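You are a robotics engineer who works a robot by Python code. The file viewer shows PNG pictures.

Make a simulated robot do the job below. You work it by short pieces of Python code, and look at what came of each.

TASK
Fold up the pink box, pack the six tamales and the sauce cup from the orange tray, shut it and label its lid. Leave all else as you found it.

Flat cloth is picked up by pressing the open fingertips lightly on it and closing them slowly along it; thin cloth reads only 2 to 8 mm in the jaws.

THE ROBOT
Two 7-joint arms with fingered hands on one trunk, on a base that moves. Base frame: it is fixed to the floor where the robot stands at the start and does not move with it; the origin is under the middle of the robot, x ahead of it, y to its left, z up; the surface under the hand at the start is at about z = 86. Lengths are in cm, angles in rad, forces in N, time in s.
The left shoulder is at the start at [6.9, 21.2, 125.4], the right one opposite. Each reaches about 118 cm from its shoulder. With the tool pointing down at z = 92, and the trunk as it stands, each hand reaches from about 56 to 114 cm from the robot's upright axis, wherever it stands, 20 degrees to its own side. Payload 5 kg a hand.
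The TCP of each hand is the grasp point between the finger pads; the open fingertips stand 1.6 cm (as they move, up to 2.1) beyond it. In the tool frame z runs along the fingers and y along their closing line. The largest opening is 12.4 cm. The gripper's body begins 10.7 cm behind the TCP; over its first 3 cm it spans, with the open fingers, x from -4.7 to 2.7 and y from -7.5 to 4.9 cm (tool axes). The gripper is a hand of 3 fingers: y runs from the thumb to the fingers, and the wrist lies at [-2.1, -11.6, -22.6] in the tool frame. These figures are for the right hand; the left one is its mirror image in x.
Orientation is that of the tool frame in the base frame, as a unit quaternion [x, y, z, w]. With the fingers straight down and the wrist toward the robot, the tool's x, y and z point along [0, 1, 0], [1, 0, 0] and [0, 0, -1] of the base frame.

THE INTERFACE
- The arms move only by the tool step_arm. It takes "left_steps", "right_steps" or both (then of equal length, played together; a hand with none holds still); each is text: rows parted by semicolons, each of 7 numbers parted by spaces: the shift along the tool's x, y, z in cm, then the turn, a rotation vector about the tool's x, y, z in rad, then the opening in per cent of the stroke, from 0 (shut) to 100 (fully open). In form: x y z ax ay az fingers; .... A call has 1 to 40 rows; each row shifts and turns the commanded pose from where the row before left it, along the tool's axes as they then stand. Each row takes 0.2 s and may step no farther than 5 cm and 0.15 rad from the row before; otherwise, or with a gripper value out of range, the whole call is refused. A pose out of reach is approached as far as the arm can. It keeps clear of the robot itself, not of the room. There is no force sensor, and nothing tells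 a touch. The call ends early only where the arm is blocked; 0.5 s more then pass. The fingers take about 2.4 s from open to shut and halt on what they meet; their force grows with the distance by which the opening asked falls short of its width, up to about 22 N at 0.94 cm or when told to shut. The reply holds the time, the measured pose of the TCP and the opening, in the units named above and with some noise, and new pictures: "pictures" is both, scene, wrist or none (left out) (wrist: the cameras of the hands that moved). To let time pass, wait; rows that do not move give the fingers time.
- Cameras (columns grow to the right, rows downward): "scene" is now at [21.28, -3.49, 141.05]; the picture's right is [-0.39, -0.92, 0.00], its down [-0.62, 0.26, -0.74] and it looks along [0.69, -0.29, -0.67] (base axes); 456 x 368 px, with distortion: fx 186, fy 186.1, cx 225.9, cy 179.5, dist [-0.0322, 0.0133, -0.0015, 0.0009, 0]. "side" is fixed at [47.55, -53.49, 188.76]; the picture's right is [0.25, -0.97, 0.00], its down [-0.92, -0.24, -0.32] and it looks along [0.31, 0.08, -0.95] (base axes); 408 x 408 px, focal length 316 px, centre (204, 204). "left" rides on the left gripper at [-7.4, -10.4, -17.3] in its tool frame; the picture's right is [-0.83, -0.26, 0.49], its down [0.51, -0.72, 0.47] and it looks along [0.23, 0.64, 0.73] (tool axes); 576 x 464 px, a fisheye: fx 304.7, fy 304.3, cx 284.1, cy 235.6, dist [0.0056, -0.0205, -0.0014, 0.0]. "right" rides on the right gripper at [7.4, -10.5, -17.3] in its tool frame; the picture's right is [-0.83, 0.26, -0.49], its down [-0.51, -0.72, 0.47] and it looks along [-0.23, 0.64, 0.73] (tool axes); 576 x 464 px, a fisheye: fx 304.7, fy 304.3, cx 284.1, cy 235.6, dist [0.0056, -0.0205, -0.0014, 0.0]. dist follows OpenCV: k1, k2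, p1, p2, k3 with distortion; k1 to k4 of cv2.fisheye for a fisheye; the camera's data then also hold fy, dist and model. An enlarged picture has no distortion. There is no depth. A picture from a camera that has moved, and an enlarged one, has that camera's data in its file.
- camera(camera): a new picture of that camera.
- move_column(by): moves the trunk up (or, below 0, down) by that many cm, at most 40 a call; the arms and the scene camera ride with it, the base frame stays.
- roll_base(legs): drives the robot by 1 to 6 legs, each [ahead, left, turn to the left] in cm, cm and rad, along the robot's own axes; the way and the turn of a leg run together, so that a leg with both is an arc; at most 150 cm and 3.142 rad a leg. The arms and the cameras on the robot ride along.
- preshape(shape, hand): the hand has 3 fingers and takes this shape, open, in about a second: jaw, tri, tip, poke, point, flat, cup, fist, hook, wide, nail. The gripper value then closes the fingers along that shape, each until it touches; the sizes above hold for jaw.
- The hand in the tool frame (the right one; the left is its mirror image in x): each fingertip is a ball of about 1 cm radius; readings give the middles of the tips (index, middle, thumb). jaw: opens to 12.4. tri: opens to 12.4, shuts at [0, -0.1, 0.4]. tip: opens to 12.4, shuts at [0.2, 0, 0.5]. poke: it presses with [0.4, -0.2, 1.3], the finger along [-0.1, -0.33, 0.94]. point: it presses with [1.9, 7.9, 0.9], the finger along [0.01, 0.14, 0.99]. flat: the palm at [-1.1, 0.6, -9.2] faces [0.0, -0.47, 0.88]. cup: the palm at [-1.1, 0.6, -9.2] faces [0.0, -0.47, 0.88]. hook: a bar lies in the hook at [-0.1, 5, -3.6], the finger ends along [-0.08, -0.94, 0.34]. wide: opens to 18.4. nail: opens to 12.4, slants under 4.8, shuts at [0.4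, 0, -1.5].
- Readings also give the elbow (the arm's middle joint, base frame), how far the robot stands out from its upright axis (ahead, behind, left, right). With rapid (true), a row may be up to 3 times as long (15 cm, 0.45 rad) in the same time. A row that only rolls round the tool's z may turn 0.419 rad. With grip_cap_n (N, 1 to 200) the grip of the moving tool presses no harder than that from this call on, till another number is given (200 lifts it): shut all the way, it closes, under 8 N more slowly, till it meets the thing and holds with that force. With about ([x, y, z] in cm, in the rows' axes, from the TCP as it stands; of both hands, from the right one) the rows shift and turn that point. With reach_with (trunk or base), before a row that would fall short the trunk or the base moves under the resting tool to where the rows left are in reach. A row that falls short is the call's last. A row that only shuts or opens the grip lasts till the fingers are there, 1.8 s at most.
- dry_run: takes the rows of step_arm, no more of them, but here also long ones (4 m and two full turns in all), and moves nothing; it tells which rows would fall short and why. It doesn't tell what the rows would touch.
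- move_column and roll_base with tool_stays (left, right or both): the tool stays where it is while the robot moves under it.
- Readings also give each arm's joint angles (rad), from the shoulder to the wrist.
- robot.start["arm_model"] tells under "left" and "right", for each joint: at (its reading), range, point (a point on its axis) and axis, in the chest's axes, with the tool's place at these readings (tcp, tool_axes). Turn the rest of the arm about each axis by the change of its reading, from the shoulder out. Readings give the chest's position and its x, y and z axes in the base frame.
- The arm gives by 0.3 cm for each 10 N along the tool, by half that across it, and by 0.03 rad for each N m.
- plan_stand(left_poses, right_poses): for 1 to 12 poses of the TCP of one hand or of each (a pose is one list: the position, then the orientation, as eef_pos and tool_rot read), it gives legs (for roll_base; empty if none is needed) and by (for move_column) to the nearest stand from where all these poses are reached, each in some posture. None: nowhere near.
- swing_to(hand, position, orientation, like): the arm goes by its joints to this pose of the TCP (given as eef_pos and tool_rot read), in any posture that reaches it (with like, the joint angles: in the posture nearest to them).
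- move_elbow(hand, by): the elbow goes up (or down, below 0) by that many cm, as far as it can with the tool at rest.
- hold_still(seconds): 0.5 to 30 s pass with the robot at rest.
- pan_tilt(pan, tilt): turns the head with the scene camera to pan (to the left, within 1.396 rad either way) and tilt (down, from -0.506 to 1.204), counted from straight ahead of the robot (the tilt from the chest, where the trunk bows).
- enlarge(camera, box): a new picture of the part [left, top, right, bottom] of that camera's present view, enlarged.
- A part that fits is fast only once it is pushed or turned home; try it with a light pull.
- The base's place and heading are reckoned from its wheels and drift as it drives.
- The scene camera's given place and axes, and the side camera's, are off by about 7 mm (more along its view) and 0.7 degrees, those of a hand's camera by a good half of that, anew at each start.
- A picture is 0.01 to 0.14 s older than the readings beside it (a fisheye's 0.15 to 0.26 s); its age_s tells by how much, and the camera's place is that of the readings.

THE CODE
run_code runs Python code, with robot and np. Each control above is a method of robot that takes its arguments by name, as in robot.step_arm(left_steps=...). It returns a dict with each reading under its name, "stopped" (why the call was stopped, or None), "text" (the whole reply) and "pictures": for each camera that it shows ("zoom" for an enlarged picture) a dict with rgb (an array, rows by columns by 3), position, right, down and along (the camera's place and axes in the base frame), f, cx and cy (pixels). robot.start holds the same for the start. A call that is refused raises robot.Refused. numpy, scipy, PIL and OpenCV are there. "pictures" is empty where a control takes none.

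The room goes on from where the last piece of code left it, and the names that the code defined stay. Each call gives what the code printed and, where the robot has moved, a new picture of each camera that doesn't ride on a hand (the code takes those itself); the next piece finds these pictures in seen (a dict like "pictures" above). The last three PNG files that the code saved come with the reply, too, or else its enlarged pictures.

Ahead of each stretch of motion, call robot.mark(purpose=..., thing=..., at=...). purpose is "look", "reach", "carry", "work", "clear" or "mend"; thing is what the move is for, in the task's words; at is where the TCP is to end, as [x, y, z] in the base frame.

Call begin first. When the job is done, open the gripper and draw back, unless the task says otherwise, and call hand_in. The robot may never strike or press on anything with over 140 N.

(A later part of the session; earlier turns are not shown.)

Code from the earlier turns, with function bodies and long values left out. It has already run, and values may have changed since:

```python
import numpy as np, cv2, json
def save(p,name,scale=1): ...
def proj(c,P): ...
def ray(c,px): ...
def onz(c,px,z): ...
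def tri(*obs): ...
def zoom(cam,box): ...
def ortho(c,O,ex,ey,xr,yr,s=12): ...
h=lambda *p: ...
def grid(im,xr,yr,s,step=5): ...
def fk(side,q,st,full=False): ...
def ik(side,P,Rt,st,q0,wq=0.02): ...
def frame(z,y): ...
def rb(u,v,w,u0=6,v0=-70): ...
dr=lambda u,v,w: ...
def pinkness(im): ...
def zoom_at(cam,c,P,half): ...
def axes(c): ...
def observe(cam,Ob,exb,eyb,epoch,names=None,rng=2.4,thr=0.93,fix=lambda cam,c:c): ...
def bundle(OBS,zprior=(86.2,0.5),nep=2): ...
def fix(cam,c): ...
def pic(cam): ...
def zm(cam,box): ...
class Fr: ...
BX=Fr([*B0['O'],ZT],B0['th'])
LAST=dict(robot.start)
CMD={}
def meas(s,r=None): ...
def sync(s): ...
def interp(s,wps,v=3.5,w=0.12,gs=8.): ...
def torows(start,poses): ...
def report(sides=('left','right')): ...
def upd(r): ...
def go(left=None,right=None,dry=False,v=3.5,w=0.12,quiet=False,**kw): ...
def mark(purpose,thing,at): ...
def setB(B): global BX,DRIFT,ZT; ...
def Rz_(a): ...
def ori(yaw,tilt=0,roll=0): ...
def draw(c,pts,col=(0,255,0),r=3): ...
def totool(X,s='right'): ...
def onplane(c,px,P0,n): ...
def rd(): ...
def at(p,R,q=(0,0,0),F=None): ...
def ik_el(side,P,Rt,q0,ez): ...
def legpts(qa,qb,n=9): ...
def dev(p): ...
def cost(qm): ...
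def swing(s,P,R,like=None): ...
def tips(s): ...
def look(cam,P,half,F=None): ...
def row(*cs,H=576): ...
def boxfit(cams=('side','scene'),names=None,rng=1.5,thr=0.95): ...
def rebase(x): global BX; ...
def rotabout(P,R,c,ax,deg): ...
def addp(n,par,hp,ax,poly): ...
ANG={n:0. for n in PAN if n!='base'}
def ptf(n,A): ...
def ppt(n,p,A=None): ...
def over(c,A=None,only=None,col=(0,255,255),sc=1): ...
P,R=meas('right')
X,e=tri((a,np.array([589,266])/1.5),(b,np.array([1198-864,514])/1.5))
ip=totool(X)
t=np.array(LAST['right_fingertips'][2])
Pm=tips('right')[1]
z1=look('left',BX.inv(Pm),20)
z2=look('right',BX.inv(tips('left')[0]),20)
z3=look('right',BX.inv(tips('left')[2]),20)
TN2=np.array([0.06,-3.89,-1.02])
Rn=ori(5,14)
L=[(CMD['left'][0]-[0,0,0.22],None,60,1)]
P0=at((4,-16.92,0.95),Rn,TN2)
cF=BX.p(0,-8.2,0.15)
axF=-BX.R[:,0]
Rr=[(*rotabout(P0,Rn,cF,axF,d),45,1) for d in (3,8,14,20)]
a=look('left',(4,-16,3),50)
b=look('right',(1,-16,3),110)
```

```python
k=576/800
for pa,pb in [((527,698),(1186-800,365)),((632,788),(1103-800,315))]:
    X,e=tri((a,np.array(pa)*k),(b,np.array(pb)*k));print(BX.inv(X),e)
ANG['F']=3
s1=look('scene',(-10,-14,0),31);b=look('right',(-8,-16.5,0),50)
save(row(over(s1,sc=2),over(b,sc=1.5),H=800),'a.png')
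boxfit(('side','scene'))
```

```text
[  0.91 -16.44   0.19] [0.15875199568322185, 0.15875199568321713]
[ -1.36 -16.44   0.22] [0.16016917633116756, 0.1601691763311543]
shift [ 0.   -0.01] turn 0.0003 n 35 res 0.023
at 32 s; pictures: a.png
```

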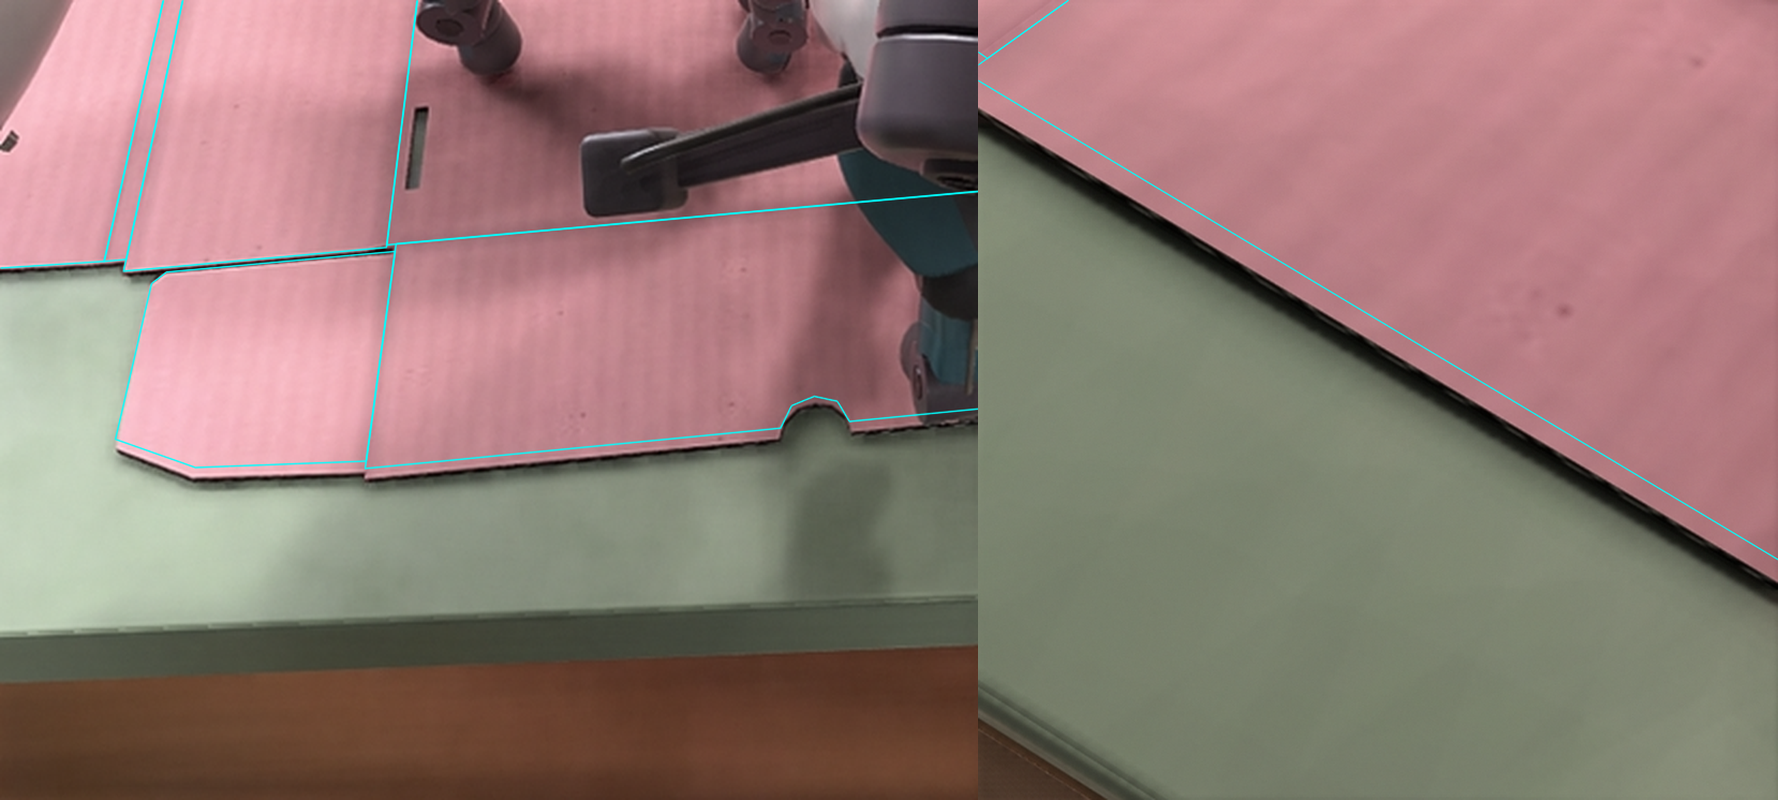

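```python
Rn=ori(5,12);TN2=np.array([0.1,-3.85,-1.03])
def tp(v,w,u=4): return at((u,v,w),Rn,TN2)
Rr=[(tp(-17.9,1.6),Rn,45,3),(tp(-17.7,0.92),Rn,45,2),(tp(-16.75,0.92),Rn,45,3)]
mark('mend','pink box front wall',Rr[-1][0])
r=go(right=Rr);print(BX.inv(tips('right'))[2],LAST['right_fingertips'][2])
ANG['F']=0
a0=look('left',(4,-16.5,1),34)
mark('work','pink box front wall',tp(-16.7,1.7))
r=go(right=[(tp(-16.7,1.7),Rn,45,3)]);print(BX.inv(tips('right'))[2],LAST['right_fingertips'][2])
a=look('left',(4,-16.5,1),34);b=look('right',(1,-16.5,1),70)
save(row(over(a0),over(a),over(b),H=640),'a.png')
```

```text
right tcp [  3.8  -12.93   0.94] err [ 0.04 -0.16  0.23] rot [-0.003, 0.003, 0.002] w 5.54 elbow [ 50.27 -38.68  21.79] q [ 0.96  0.64 -1.42  2.12  0.03 -1.39  1.38]
[  4.07 -17.05   1.07] [0.1, -4.01, -0.97]
right tcp [  3.7  -12.87   1.36] err [-0.05 -0.15 -0.13] rot [0.001, 0.004, 0.002] w 5.61 elbow [ 50.59 -38.21  22.2 ] q [ 0.97  0.65 -1.42  2.12  0.03 -1.4   1.39]
[  3.84 -17.     1.44] [0.23, -4.02, -0.94]
at 35 s; pictures: scene, side, a.png
```

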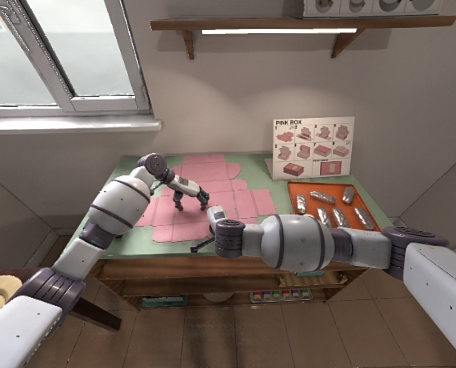

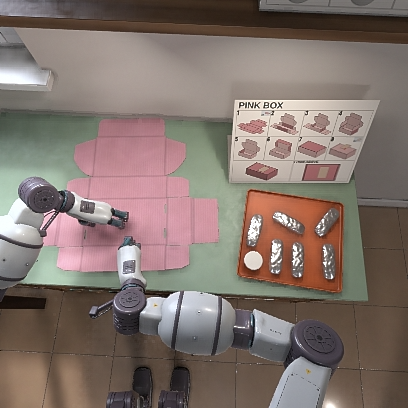

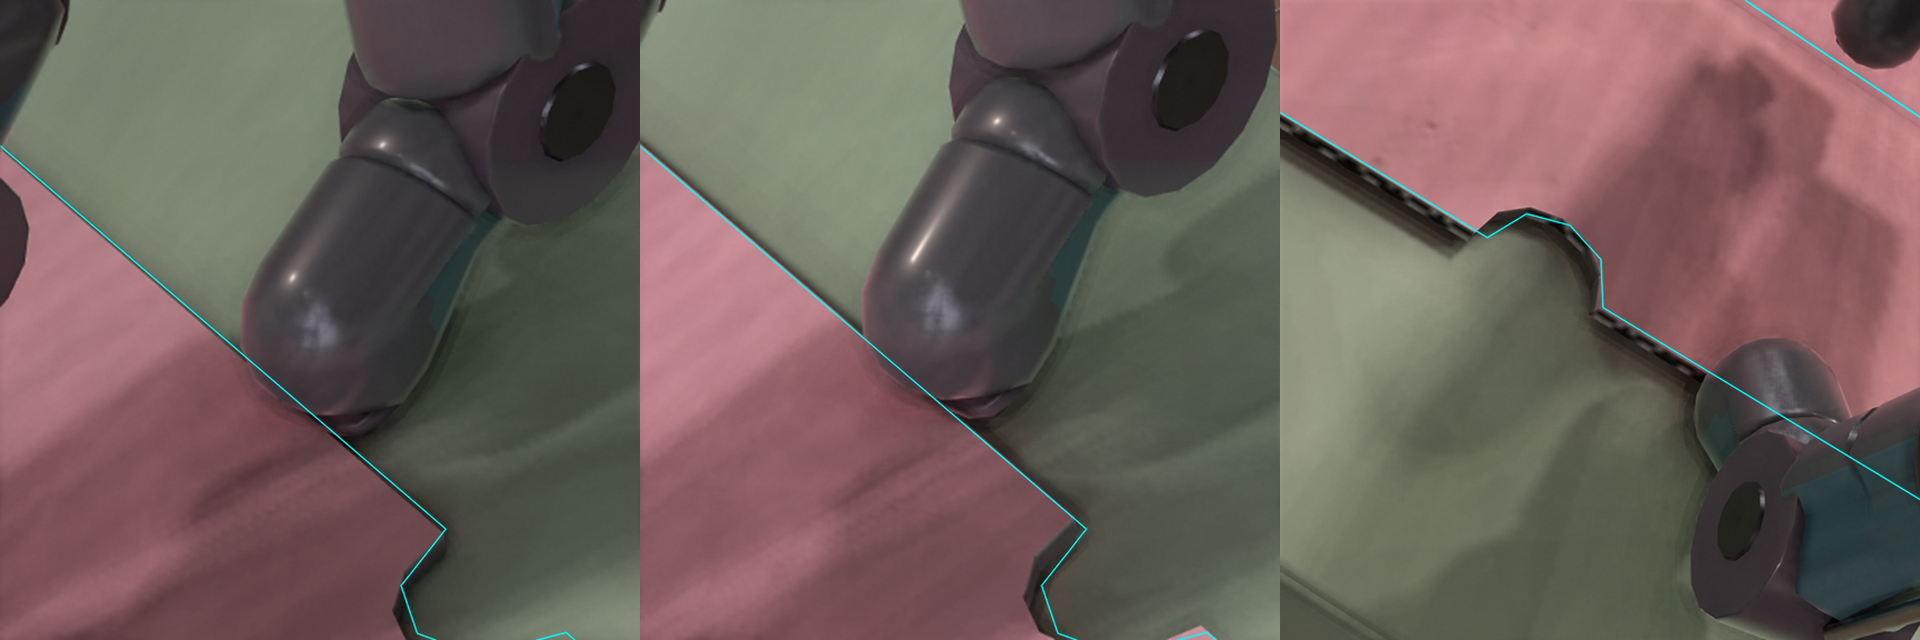

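```python
def arcp(d,r0=7.72,a0=(-0.78,0.92)):
    t=np.radians(d);return (-8.2-r0*np.cos(t)+a0[0], a0[1]+r0*np.sin(t))
ims=[]
for d in (10,16):
    r=go(right=[(tp(*arcp(d)),Rn,45,3)]);print(BX.inv(tips('right'))[2],LAST['right_fingertips'][2])
    ANG['F']=d-4
    ims+=[over(look('left',(4,-16.5,2),40)),over(look('right',(1,-16.5,2),80))]
save(np.vstack([row(*ims[:2]),row(*ims[2:])]),'a.png')
```

```text
right tcp [  3.89 -12.79   1.83] err [ 0.14 -0.18 -0.22] rot [0.001, 0.004, 0.002] w 5.56 elbow [ 50.53 -38.32  22.58] q [ 0.98  0.65 -1.42  2.13  0.04 -1.4   1.38]
[  4.16 -16.68   1.97] [0.08, -3.78, -0.95]
right tcp [  3.9  -12.51   2.73] err [ 0.14 -0.09 -0.11] rot [-0.0, 0.003, 0.002] w 5.57 elbow [ 50.8  -37.93  22.6 ] q [ 0.99  0.65 -1.41  2.14  0.06 -1.41  1.37]
[  4.17 -16.4    2.88] [0.08, -3.78, -0.95]
at 37 s; pictures: scene, side, a.png
```

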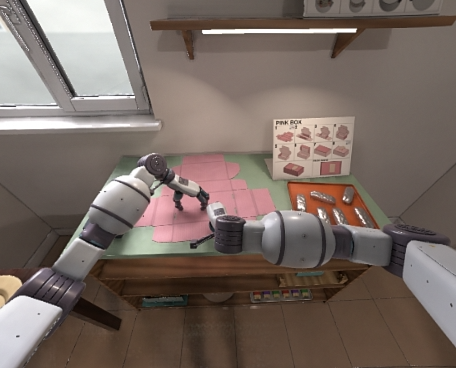

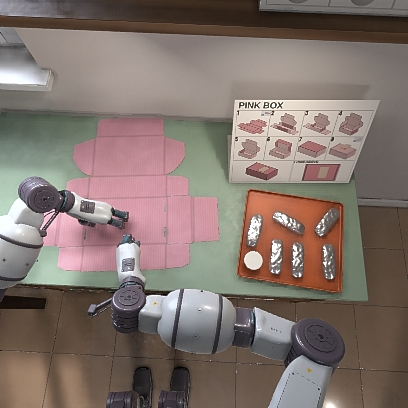

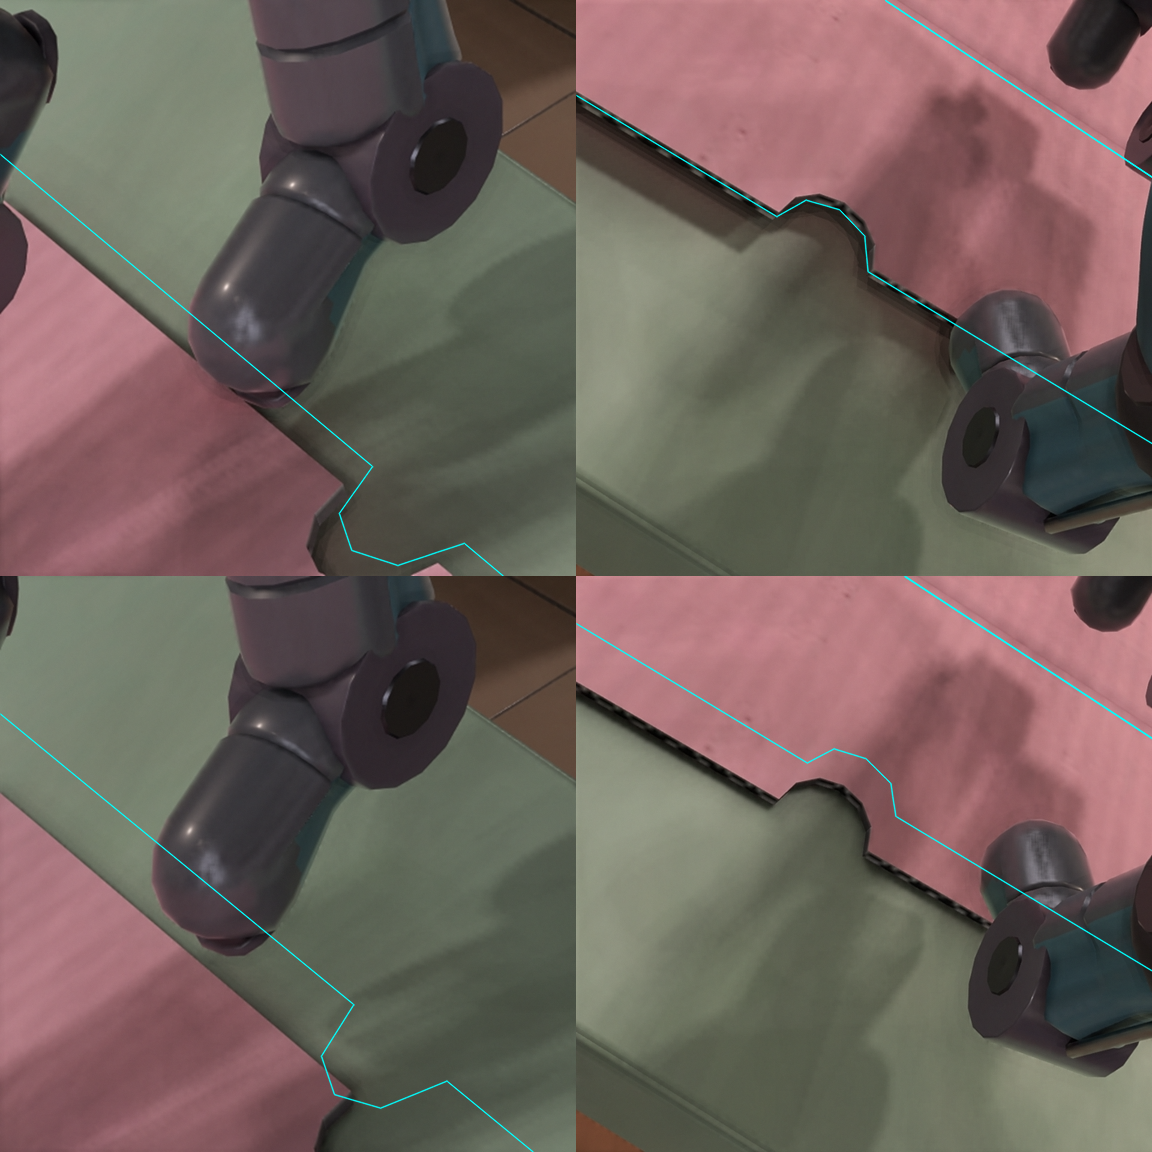

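```python
x=boxfit(('side','scene'));rebase(x)
TB=Fr(BX.O,BX.th)
c=pic('side');im=ortho(c,BX.p(0,0,0),BX.R[:,0],BX.R[:,1],(-40,50),(-30,48),12);save(grid(im,(-40,50),(-30,48),12),'a.png')
c=zm('scene',[90,215,330,275]);im=ortho(c,BX.p(0,0,0),BX.R[:,0],BX.R[:,1],(-40,40),(-28,-12),20);save(grid(im,(-40,40),(-28,-12),20,2),'b.png')
```

```text
shift [-0.02  0.26] turn 0.0136 n 38 res 0.027
at 37 s; pictures: a.png, b.png
```

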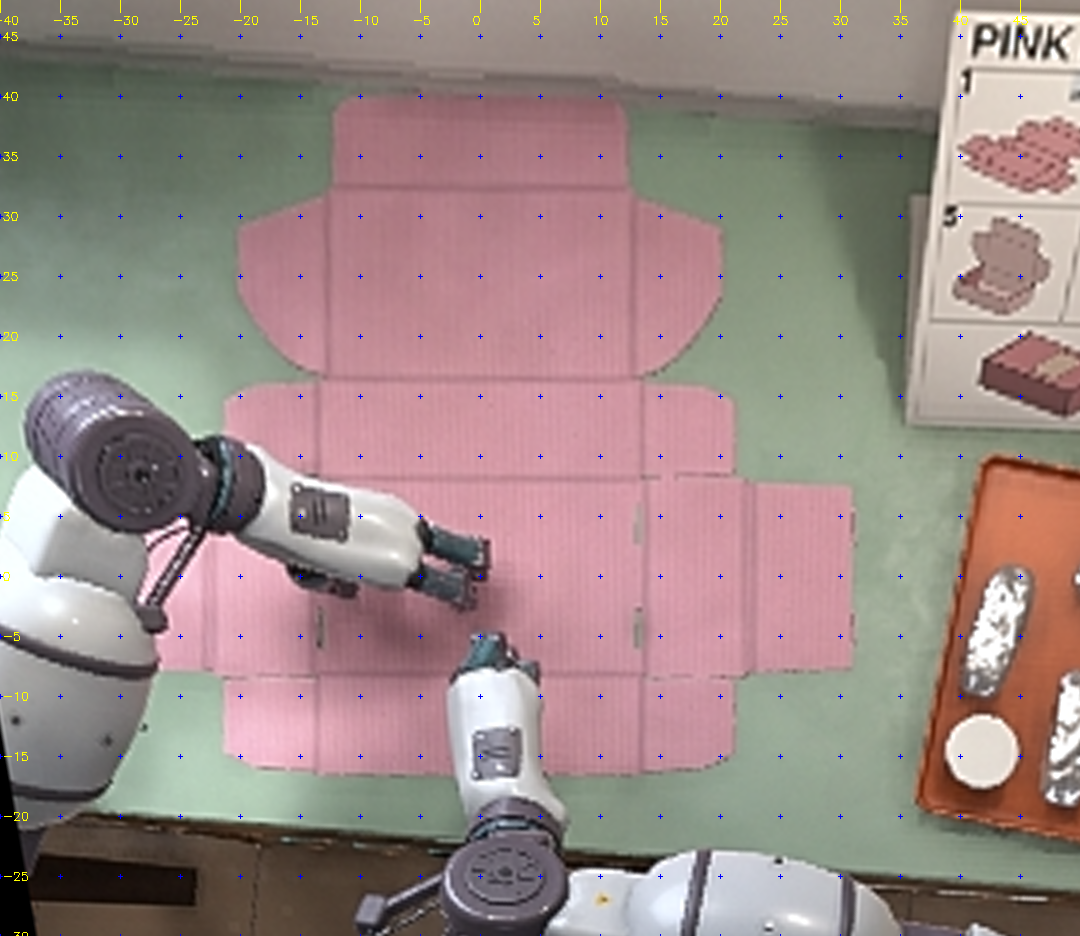

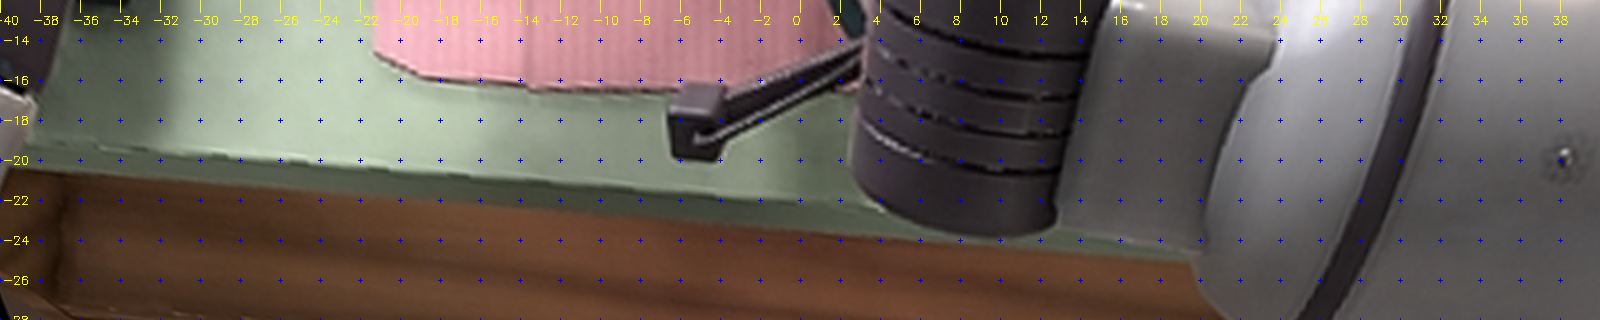

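```python
TB=Fr(BX.O,BX.th-0.075)
OLD=BX;BX=Fr(TB.p(2,-9,0),0.262)
def carry(P,R,A,B_): 
    Q=B_.R@A.R.T;return B_.O+Q@(P-A.O),Q@R
Pl,Rl=carry(CMD['left'][0]+[0,0,0.2],CMD['left'][1],OLD,BX)
Rn=ori(10,35)
L=[(CMD['left'][0]+[0,0,0.2],None,60,1),(Pl,Rl,60,7)]
Rr=[(at((7,-18.8,3),Rn,TN2),Rn,45,6),(None,None,45,2)]
go(left=L,right=Rr+[(at((7,-18.3,-1.2),Rn,TN2),Rn,45,2),(at((7,-15.6,-1.2),Rn,TN2),Rn,45,2)],dry=True)
mark('carry','pink box',Pl)
go(left=L,right=Rr)
x=boxfit(('side','scene'),rng=3)
```

```text
12 rows: every row is in reach
left fingertips at the last pose, as now bent (base frame): [[57.4, -25.1, 86.9], [59.8, -24.6, 86.9], [56.1, -15.8, 87.1]]
right fingertips at the last pose, as now bent (base frame): [[52.5, -33.9, 89.1], [47.5, -37.8, 90.6], [46.8, -36.7, 84.9]]
left tcp [-5.95 -1.22  1.66] err [-0.02  0.19  0.28] rot [0.006, -0.001, 0.005] w 7.39 elbow [-40.67 -35.05  14.38] q [ 0.68  0.52 -0.59  1.75  1.24 -1.47 -0.93]
right tcp [  6.54 -15.23   4.39] err [ 0.09 -0.13  0.03] rot [-0.002, 0.0, -0.001] w 5.57 elbow [ 56.63 -38.78  20.99] q [ 0.76  0.83 -1.6   2.37 -0.7  -1.39  1.56]
shift [-1.12 -1.15] turn 0.0326 n 9 res 0.951
at 39 s; pictures: scene, side, 714_zoom.png, 715_zoom.png, 716_zoom.png
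```

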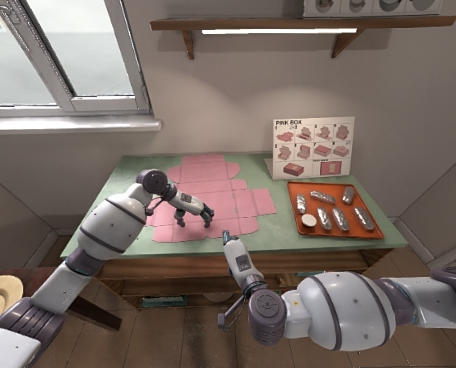

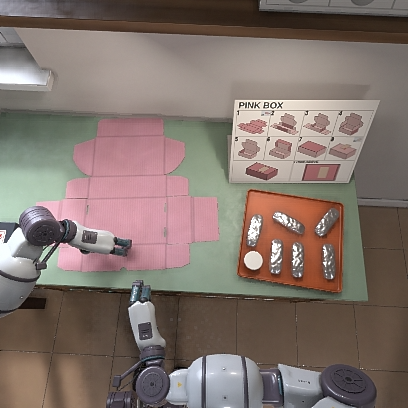

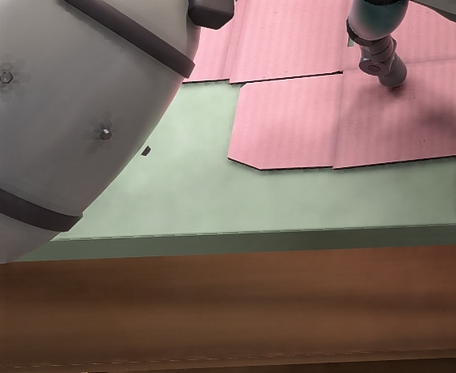

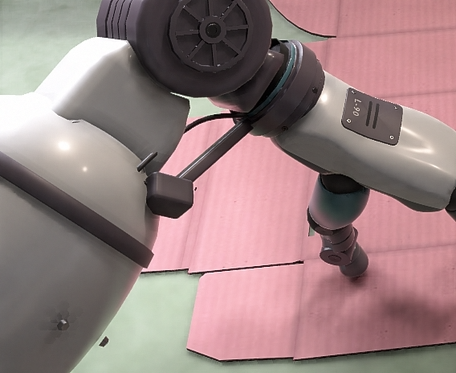

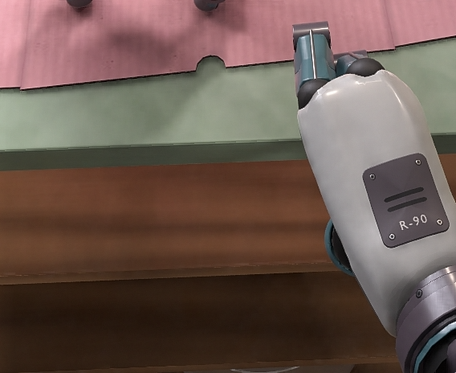

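```python
NEW=BX;BX=OLD
x=boxfit(('side','scene'));rebase(x);OLD=BX
Rl=ori(-90,-1.5)
FT=np.array([0.35,7.1,0.45])
mark('mend','pink box',at((-1,2,1),Rl,FT))
go(left=[(CMD['left'][0]+[0,0,1.5],None,68,1),(at((-1,2,3),Rl,FT),Rl,100,4),(at((-1,2,2),Rl,FT),Rl,100,1),(at((-1,2,0.85),Rl,FT),Rl,100,2)])
print(BX.inv(tips('left')),LAST['left_fingertips'])
save(row(look('right',(-1,2,1),34),look('left',(-1,2,1),40),H=700),'a.png')
```

```text
shift [ 0.02 -0.03] turn 0.0009 n 40 res 0.027
left tcp [-8.25  1.77  1.75] err [-0.16  0.12  0.27] rot [0.005, -0.019, -0.002] w 11.65 elbow [-37.28 -36.29  17.95] q [ 0.86  0.45 -0.58  1.4   1.26 -1.47 -1.07]
[[ -1.44   0.87   1.23]
 [ -1.32   3.29   1.32]
 [-15.47   1.81   1.56]] [[-0.89, 6.81, 0.47], [1.53, 6.93, 0.39], [0.03, -7.22, 0.24]]
at 42 s; pictures: scene, side, a.png
```

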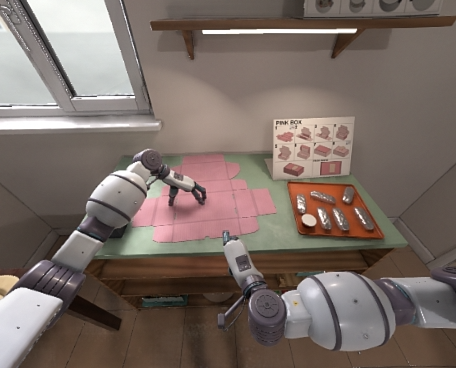

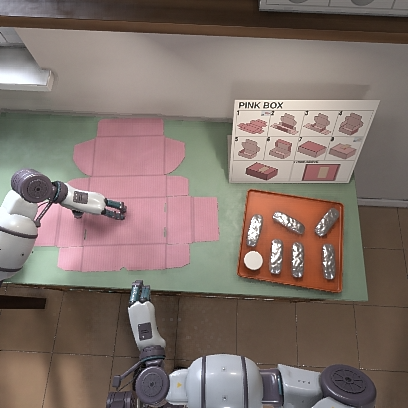

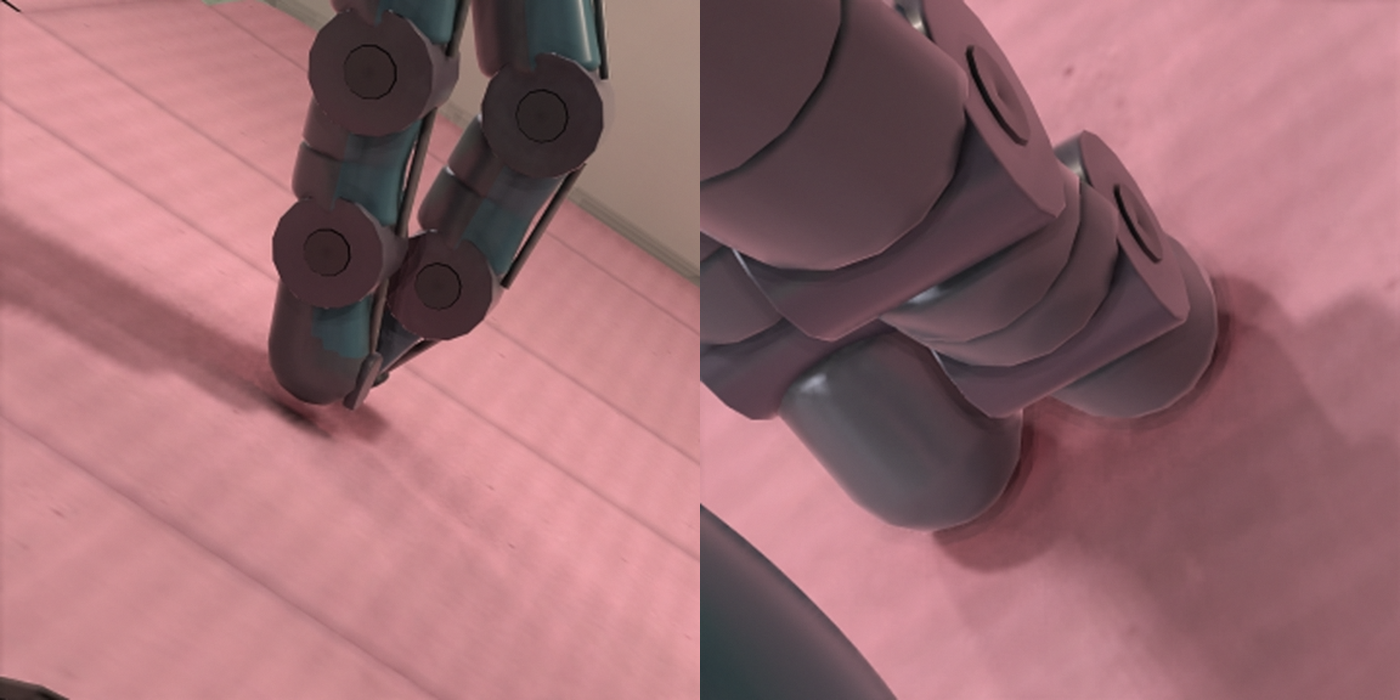

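```python
mark('mend','pink box',BX.p(-8,2,-0.8))
go(left=[(CMD['left'][0]+[0,0,1.0],ori(-90),100,1)],quiet=True)
r=upd(robot.preshape(shape='wide',hand='left'));print(r['left_fingertips'],r['left_gripper_width'])
ft=np.array(r['left_fingertips']);tilt=np.degrees(np.arctan2(ft[:2,2].mean()-ft[2,2],ft[:2,1].mean()-ft[2,1]));print(tilt)
Rl=ori(-90,tilt);FW=ft[:2].mean(0)
go(left=[(at((1.5,2,1.8),Rl,FW),Rl,100,2),(at((1.5,2,0.7),Rl,FW),Rl,100,2)])
print(BX.inv(tips('left')),LAST['left_fingertips'])
save(row(look('right',(1.5,2,1),34),look('right',(-18,2,1),34),H=700),'a.png')
```

```text
[[-0.88, 9.93, -1.72], [1.49, 9.96, -1.65], [-0.05, -10.29, -1.85]] 18.15
0.46719021980417674
left tcp [-8.62  1.77 -0.78] err [-0.19  0.07  0.29] rot [0.0, -0.004, 0.002] w 18.41 elbow [-36.93 -37.02  16.97] q [ 0.84  0.44 -0.58  1.36  1.26 -1.44 -1.12]
[[  1.59   0.86   1.18]
 [  1.55   3.3    1.21]
 [-18.99   1.73   1.09]] [[-0.93, 10.23, -1.83], [1.51, 10.2, -1.86], [-0.01, -10.34, -1.99]]
at 44 s; pictures: scene, side, a.png
```

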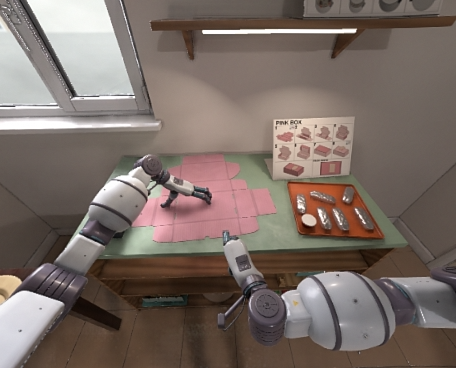

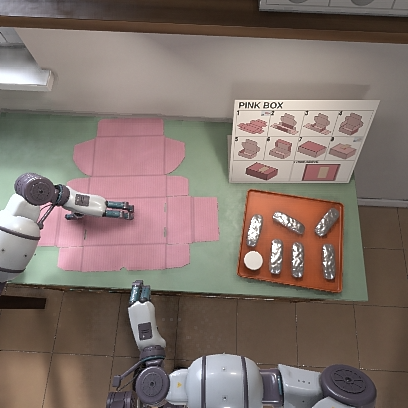

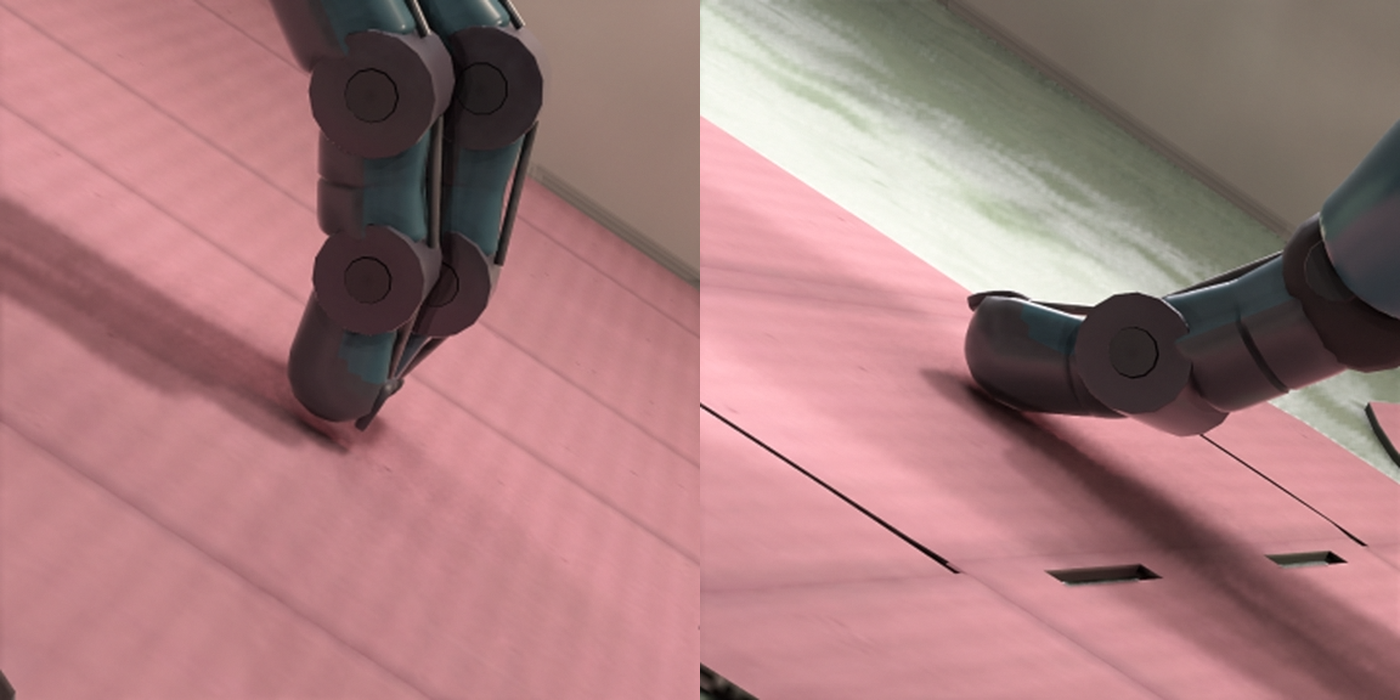

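```python
Pl,Rl=carry(CMD['left'][0],CMD['left'][1],OLD,NEW)
mark('carry','pink box',Pl)
go(left=[(Pl,Rl,100,8)])
BX=NEW
x=boxfit(('side','scene'),rng=2.2)
save(over(zm('side',[20,110,240,330]),sc=2),'a.png')
```

```text
left tcp [-7.01 -6.98 -0.82] err [0.07 0.16 0.25] rot [0.004, -0.007, 0.005] w 18.38 elbow [-40.47 -42.52  14.84] q [ 0.69  0.52 -0.58  1.63  1.25 -1.43 -1.  ]
shift [-1.29 -0.9 ] turn 0.0234 n 4 res 0.402
at 46 s; pictures: scene, side, a.png
```

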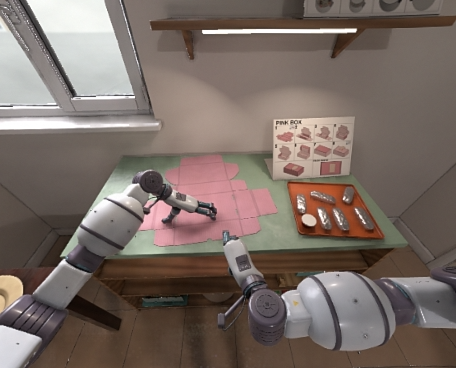

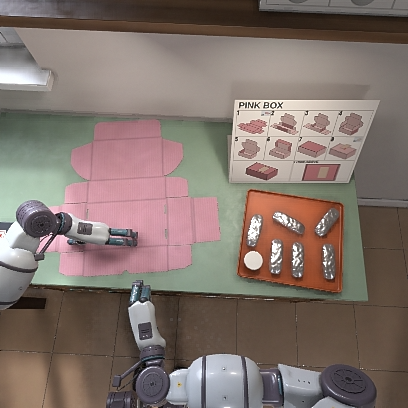

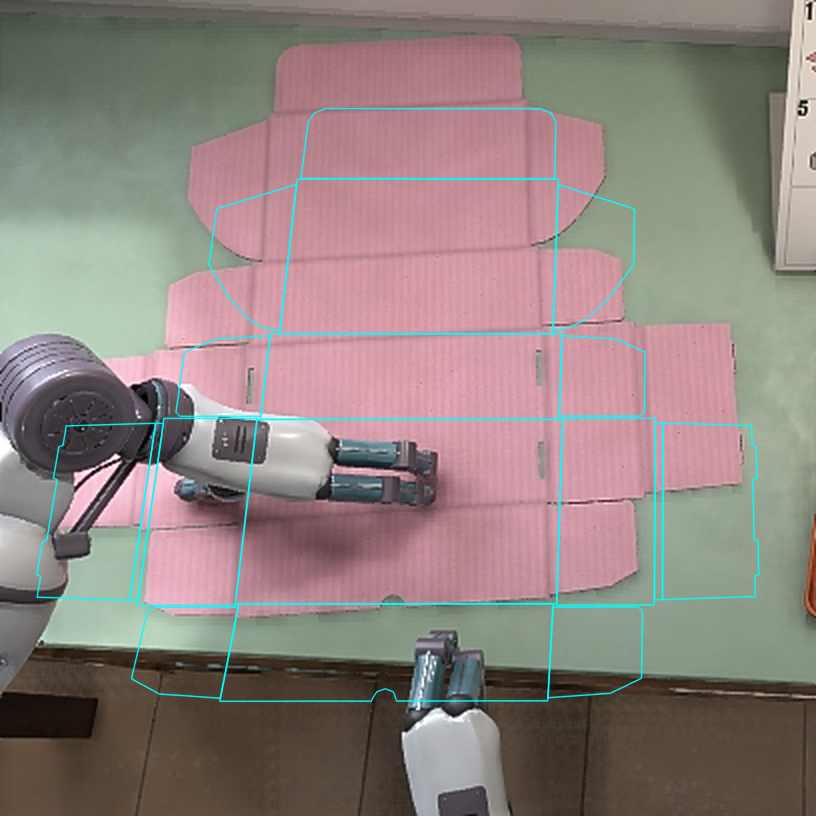

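```python
BX=Fr(OLD.p(0,-1,0),OLD.th+0.035)
x=boxfit(('side',),rng=2.2);rebase(x);x=boxfit(('side','scene'));rebase(x);OLD=BX
print(TB.inv(BX.O),BX.th)
TW=np.array([-0.05,-10.29,-1.85]);Rl=ori(-80,6)
NEW=Fr(TB.p(1.5,-9,0),0.28)
mark('mend','pink box',at((4,-3,1),Rl,TW))
go(left=[(CMD['left'][0]+[0,0,2],None,100,1),(at((4,-3,2.5),Rl,TW),Rl,100),(at((4,-3,0.75),Rl,TW),Rl,100,2)])
print(BX.inv(tips('left')))
Pl,Rl=carry(CMD['left'][0],CMD['left'][1],OLD,NEW)
mark('carry','pink box',Pl)
go(left=[(Pl,Rl,100,8)])
BX=NEW
save(over(zm('side',[20,110,240,330]),sc=2),'a.png')
```

```text
shift [ 0.18 -0.07] turn 0.0007 n 22 res 0.019
shift [ 0.01 -0.  ] turn 0.0001 n 41 res 0.024
[ 0.29 -1.08  0.  ] 0.3284719488682465
left tcp [14.18 -1.05  0.1 ] err [-0.08  0.09  0.12] rot [-0.003, 0.012, -0.001] w 18.4 elbow [-28.55 -34.19  14.01] q [ 0.82  0.23 -0.73  1.47  1.02 -1.21 -0.66]
[[24.19 -0.24  3.09]
 [23.77  2.23  2.88]
 [ 3.85 -2.86  1.13]]
left tcp [14.52 -9.62  0.02] err [0.01 0.21 0.04] rot [0.002, 0.016, 0.002] w 18.36 elbow [-31.1  -38.41  11.32] q [ 0.72  0.29 -0.77  1.69  0.97 -1.24 -0.57]
at 51 s; pictures: scene, side, a.png
```

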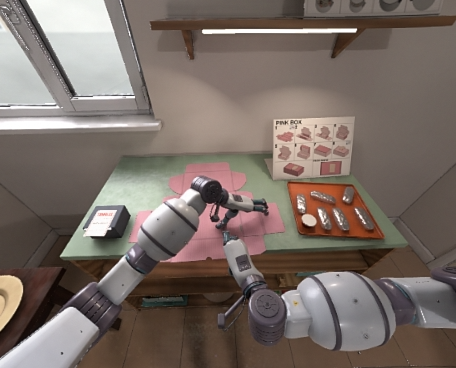

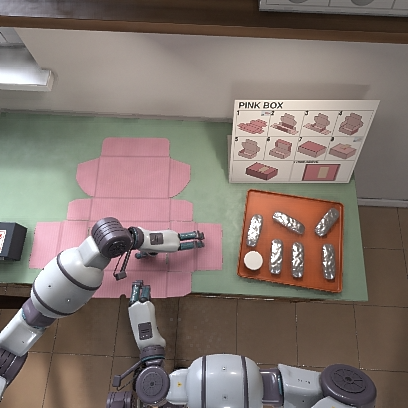

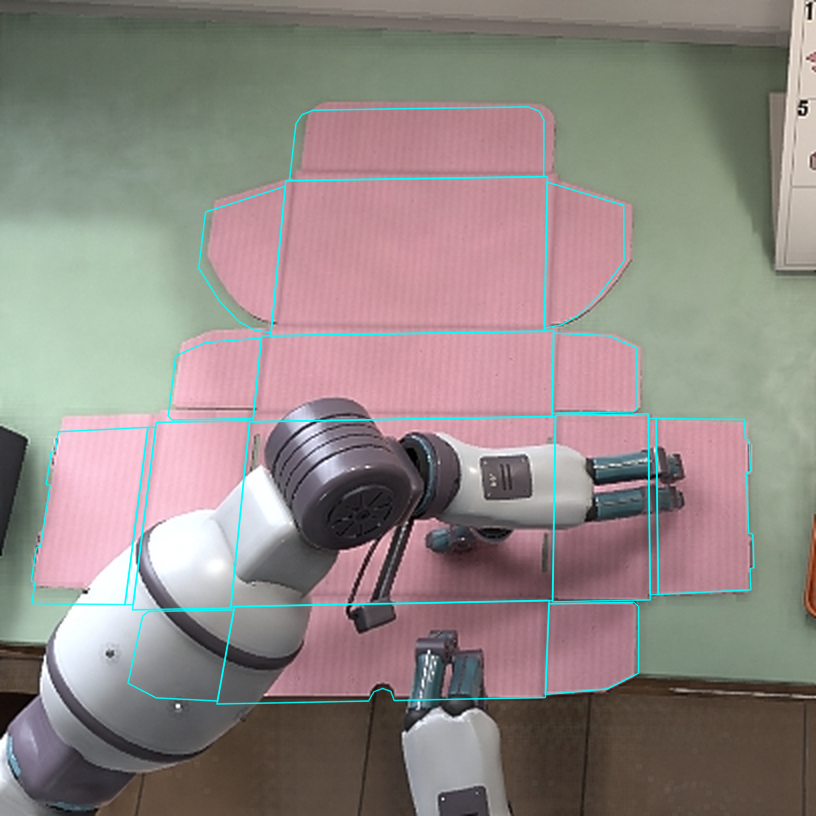

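```python
x=boxfit(('side',),rng=2.0);rebase(x);x=boxfit(('side','scene'));rebase(x);print(TB.inv(BX.O),BX.th, BX.inv(TB.p(8,-22.05,0)))
Rl=ori(-90,0.5);Rn=ori(10,35)
L=[(CMD['left'][0]+[0,0,1.8],None,100,1),(at((0.5,2.5,2.6),Rl,FW),Rl,100,5),(at((0.5,2.5,0.55),Rl,FW),Rl,100,2)]
Rr=[(None,None,45,3),(at((8,-18.6,1),Rn,TN2),Rn,45,2),(at((8,-18.2,-1.3),Rn,TN2),Rn,45,1),(at((8,-15.5,-1.3),Rn,TN2),Rn,45,2)]
def wallF(d,r,u=8,off=1.05):
    t=np.radians(d);return (u,-8.2-r*np.cos(t)-off*np.sin(t),0.1+r*np.sin(t)-off*np.cos(t))
arc=[(at(wallF(d,r),Rn,TN2),Rn,45,1) for d,r in [(8,7.3),(16,7.1),(24,6.8),(34,6.5),(46,6.4),(58,6.4),(70,6.4),(82,6.4),(94,6.4),(105,6.4),(115,6.4)]]
go(left=L,right=Rr+arc,dry=True)
mark('reach','pink box front wall',Rr[-1][0])
go(left=L,right=Rr)
print(BX.inv(tips('left')),BX.inv(tips('right')))
ANG['F']=0
save(row(over(pic('right')),over(look('scene',(0,-10,0),50)),H=700),'a.png')
```

```text
shift [0.06 0.69] turn -0.0239 n 19 res 0.032
shift [-0.    0.01] turn -0.001 n 35 res 0.027
[ 1.52 -8.3   0.  ] 0.25515549625223904 [  5.95 -13.99   0.  ]
19 rows: every row is in reach
left fingertips at the last pose, as now bent (base frame): [[62.1, -25.6, 86.9], [64.5, -25.0, 86.7], [57.6, -5.6, 86.7]]
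right fingertips at the last pose, as now bent (base frame): [[62.2, -31.9, 96.6], [57.1, -35.8, 98.2], [56.5, -34.6, 92.4]]
left tcp [-9.6   2.27 -0.84] err [-0.17  0.07  0.38] rot [0.007, -0.0, 0.004] w 18.38 elbow [-42.18 -34.71  16.71] q [ 0.75  0.57 -0.65  1.59  1.32 -1.38 -1.03]
right tcp [  7.58 -11.76  -0.02] err [ 0.13  0.03 -0.08] rot [-0.003, 0.001, -0.002] w 5.57 elbow [ 56.79 -38.43  20.89] q [ 0.78  0.81 -1.59  2.23 -0.69 -1.3   1.63]
[[  0.63   1.36   1.3 ]
 [  0.75   3.74   1.2 ]
 [-19.97   2.23   1.06]] [[  6.97  -9.18   2.75]
 [  9.37 -15.06   4.4 ]
 [  8.13 -15.37  -1.4 ]]
at 53 s; pictures: scene, side, a.png
```

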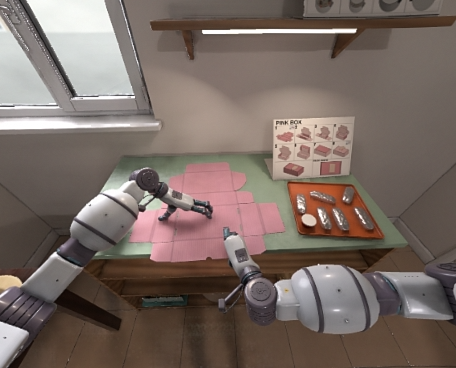

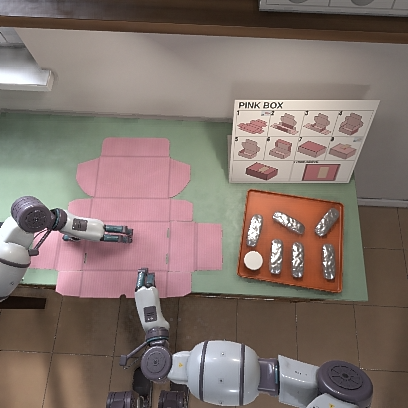

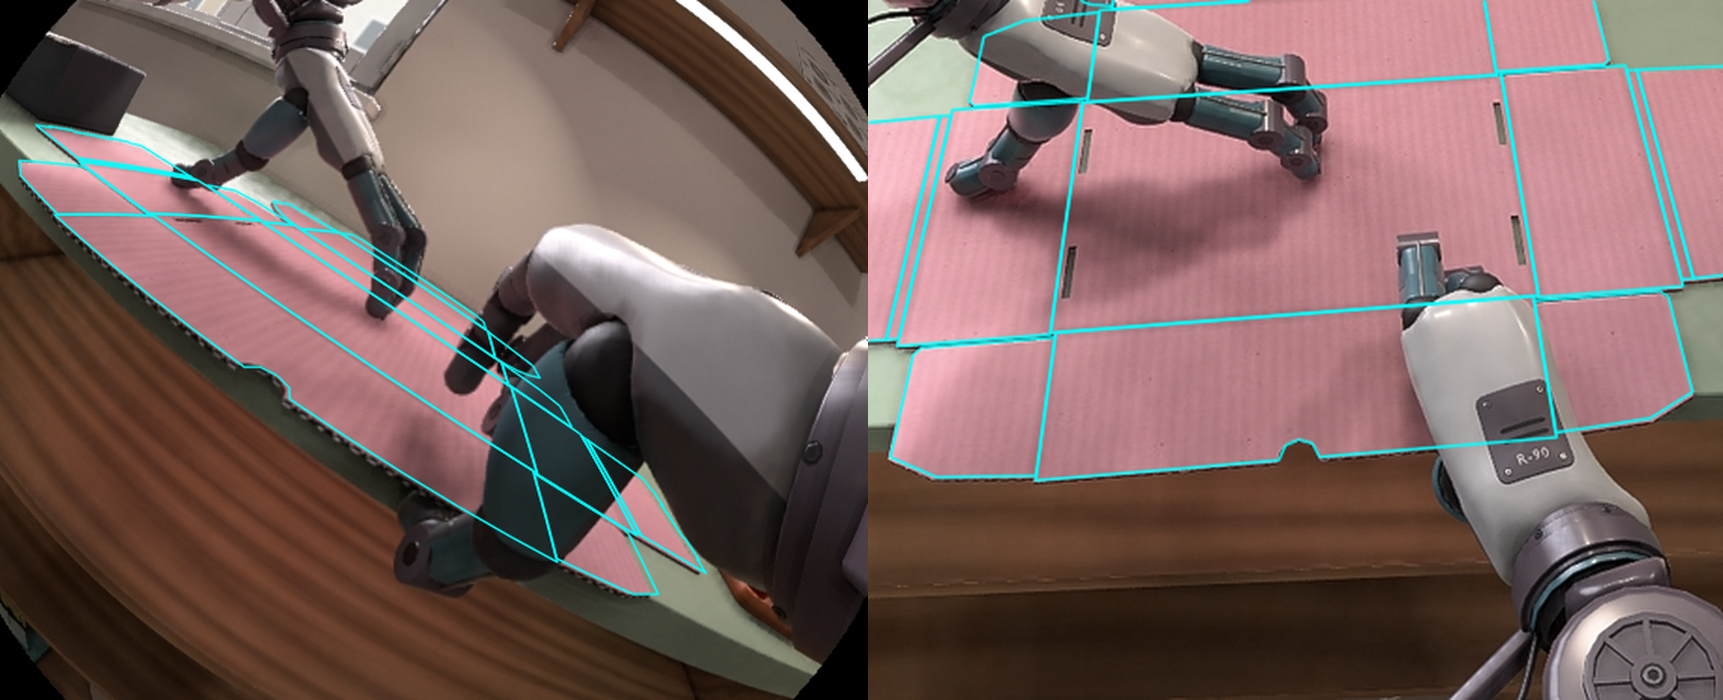

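```python
mark('work','pink box front wall',arc[8][0])
go(right=arc[:9]);report(['left'])
print(BX.inv(tips('right')))
ANG['F']=94
save(row(over(pic('right'),sc=1.5),over(look('scene',(0,-5,3),55),sc=1.5),H=700),'a.png')
```

```text
right tcp [ 7.6  -5.01  7.72] err [ 0.15  0.09 -0.2 ] rot [-0.005, -0.001, 0.001] w 5.54 elbow [ 56.97 -34.53  24.71] q [ 0.92  0.82 -1.5   2.27 -0.46 -1.28  1.53]
left tcp [-9.48  2.33 -0.75] err [-0.05  0.13  0.47] rot [0.005, -0.002, 0.014] w 18.33 elbow [-42.07 -34.52  17.01] q [ 0.74  0.57 -0.65  1.59  1.32 -1.38 -1.02]
[[ 6.97 -2.42 10.49]
 [ 9.39 -8.3  12.15]
 [ 8.02 -8.63  6.43]]
at 55 s; pictures: scene, side, a.png
```

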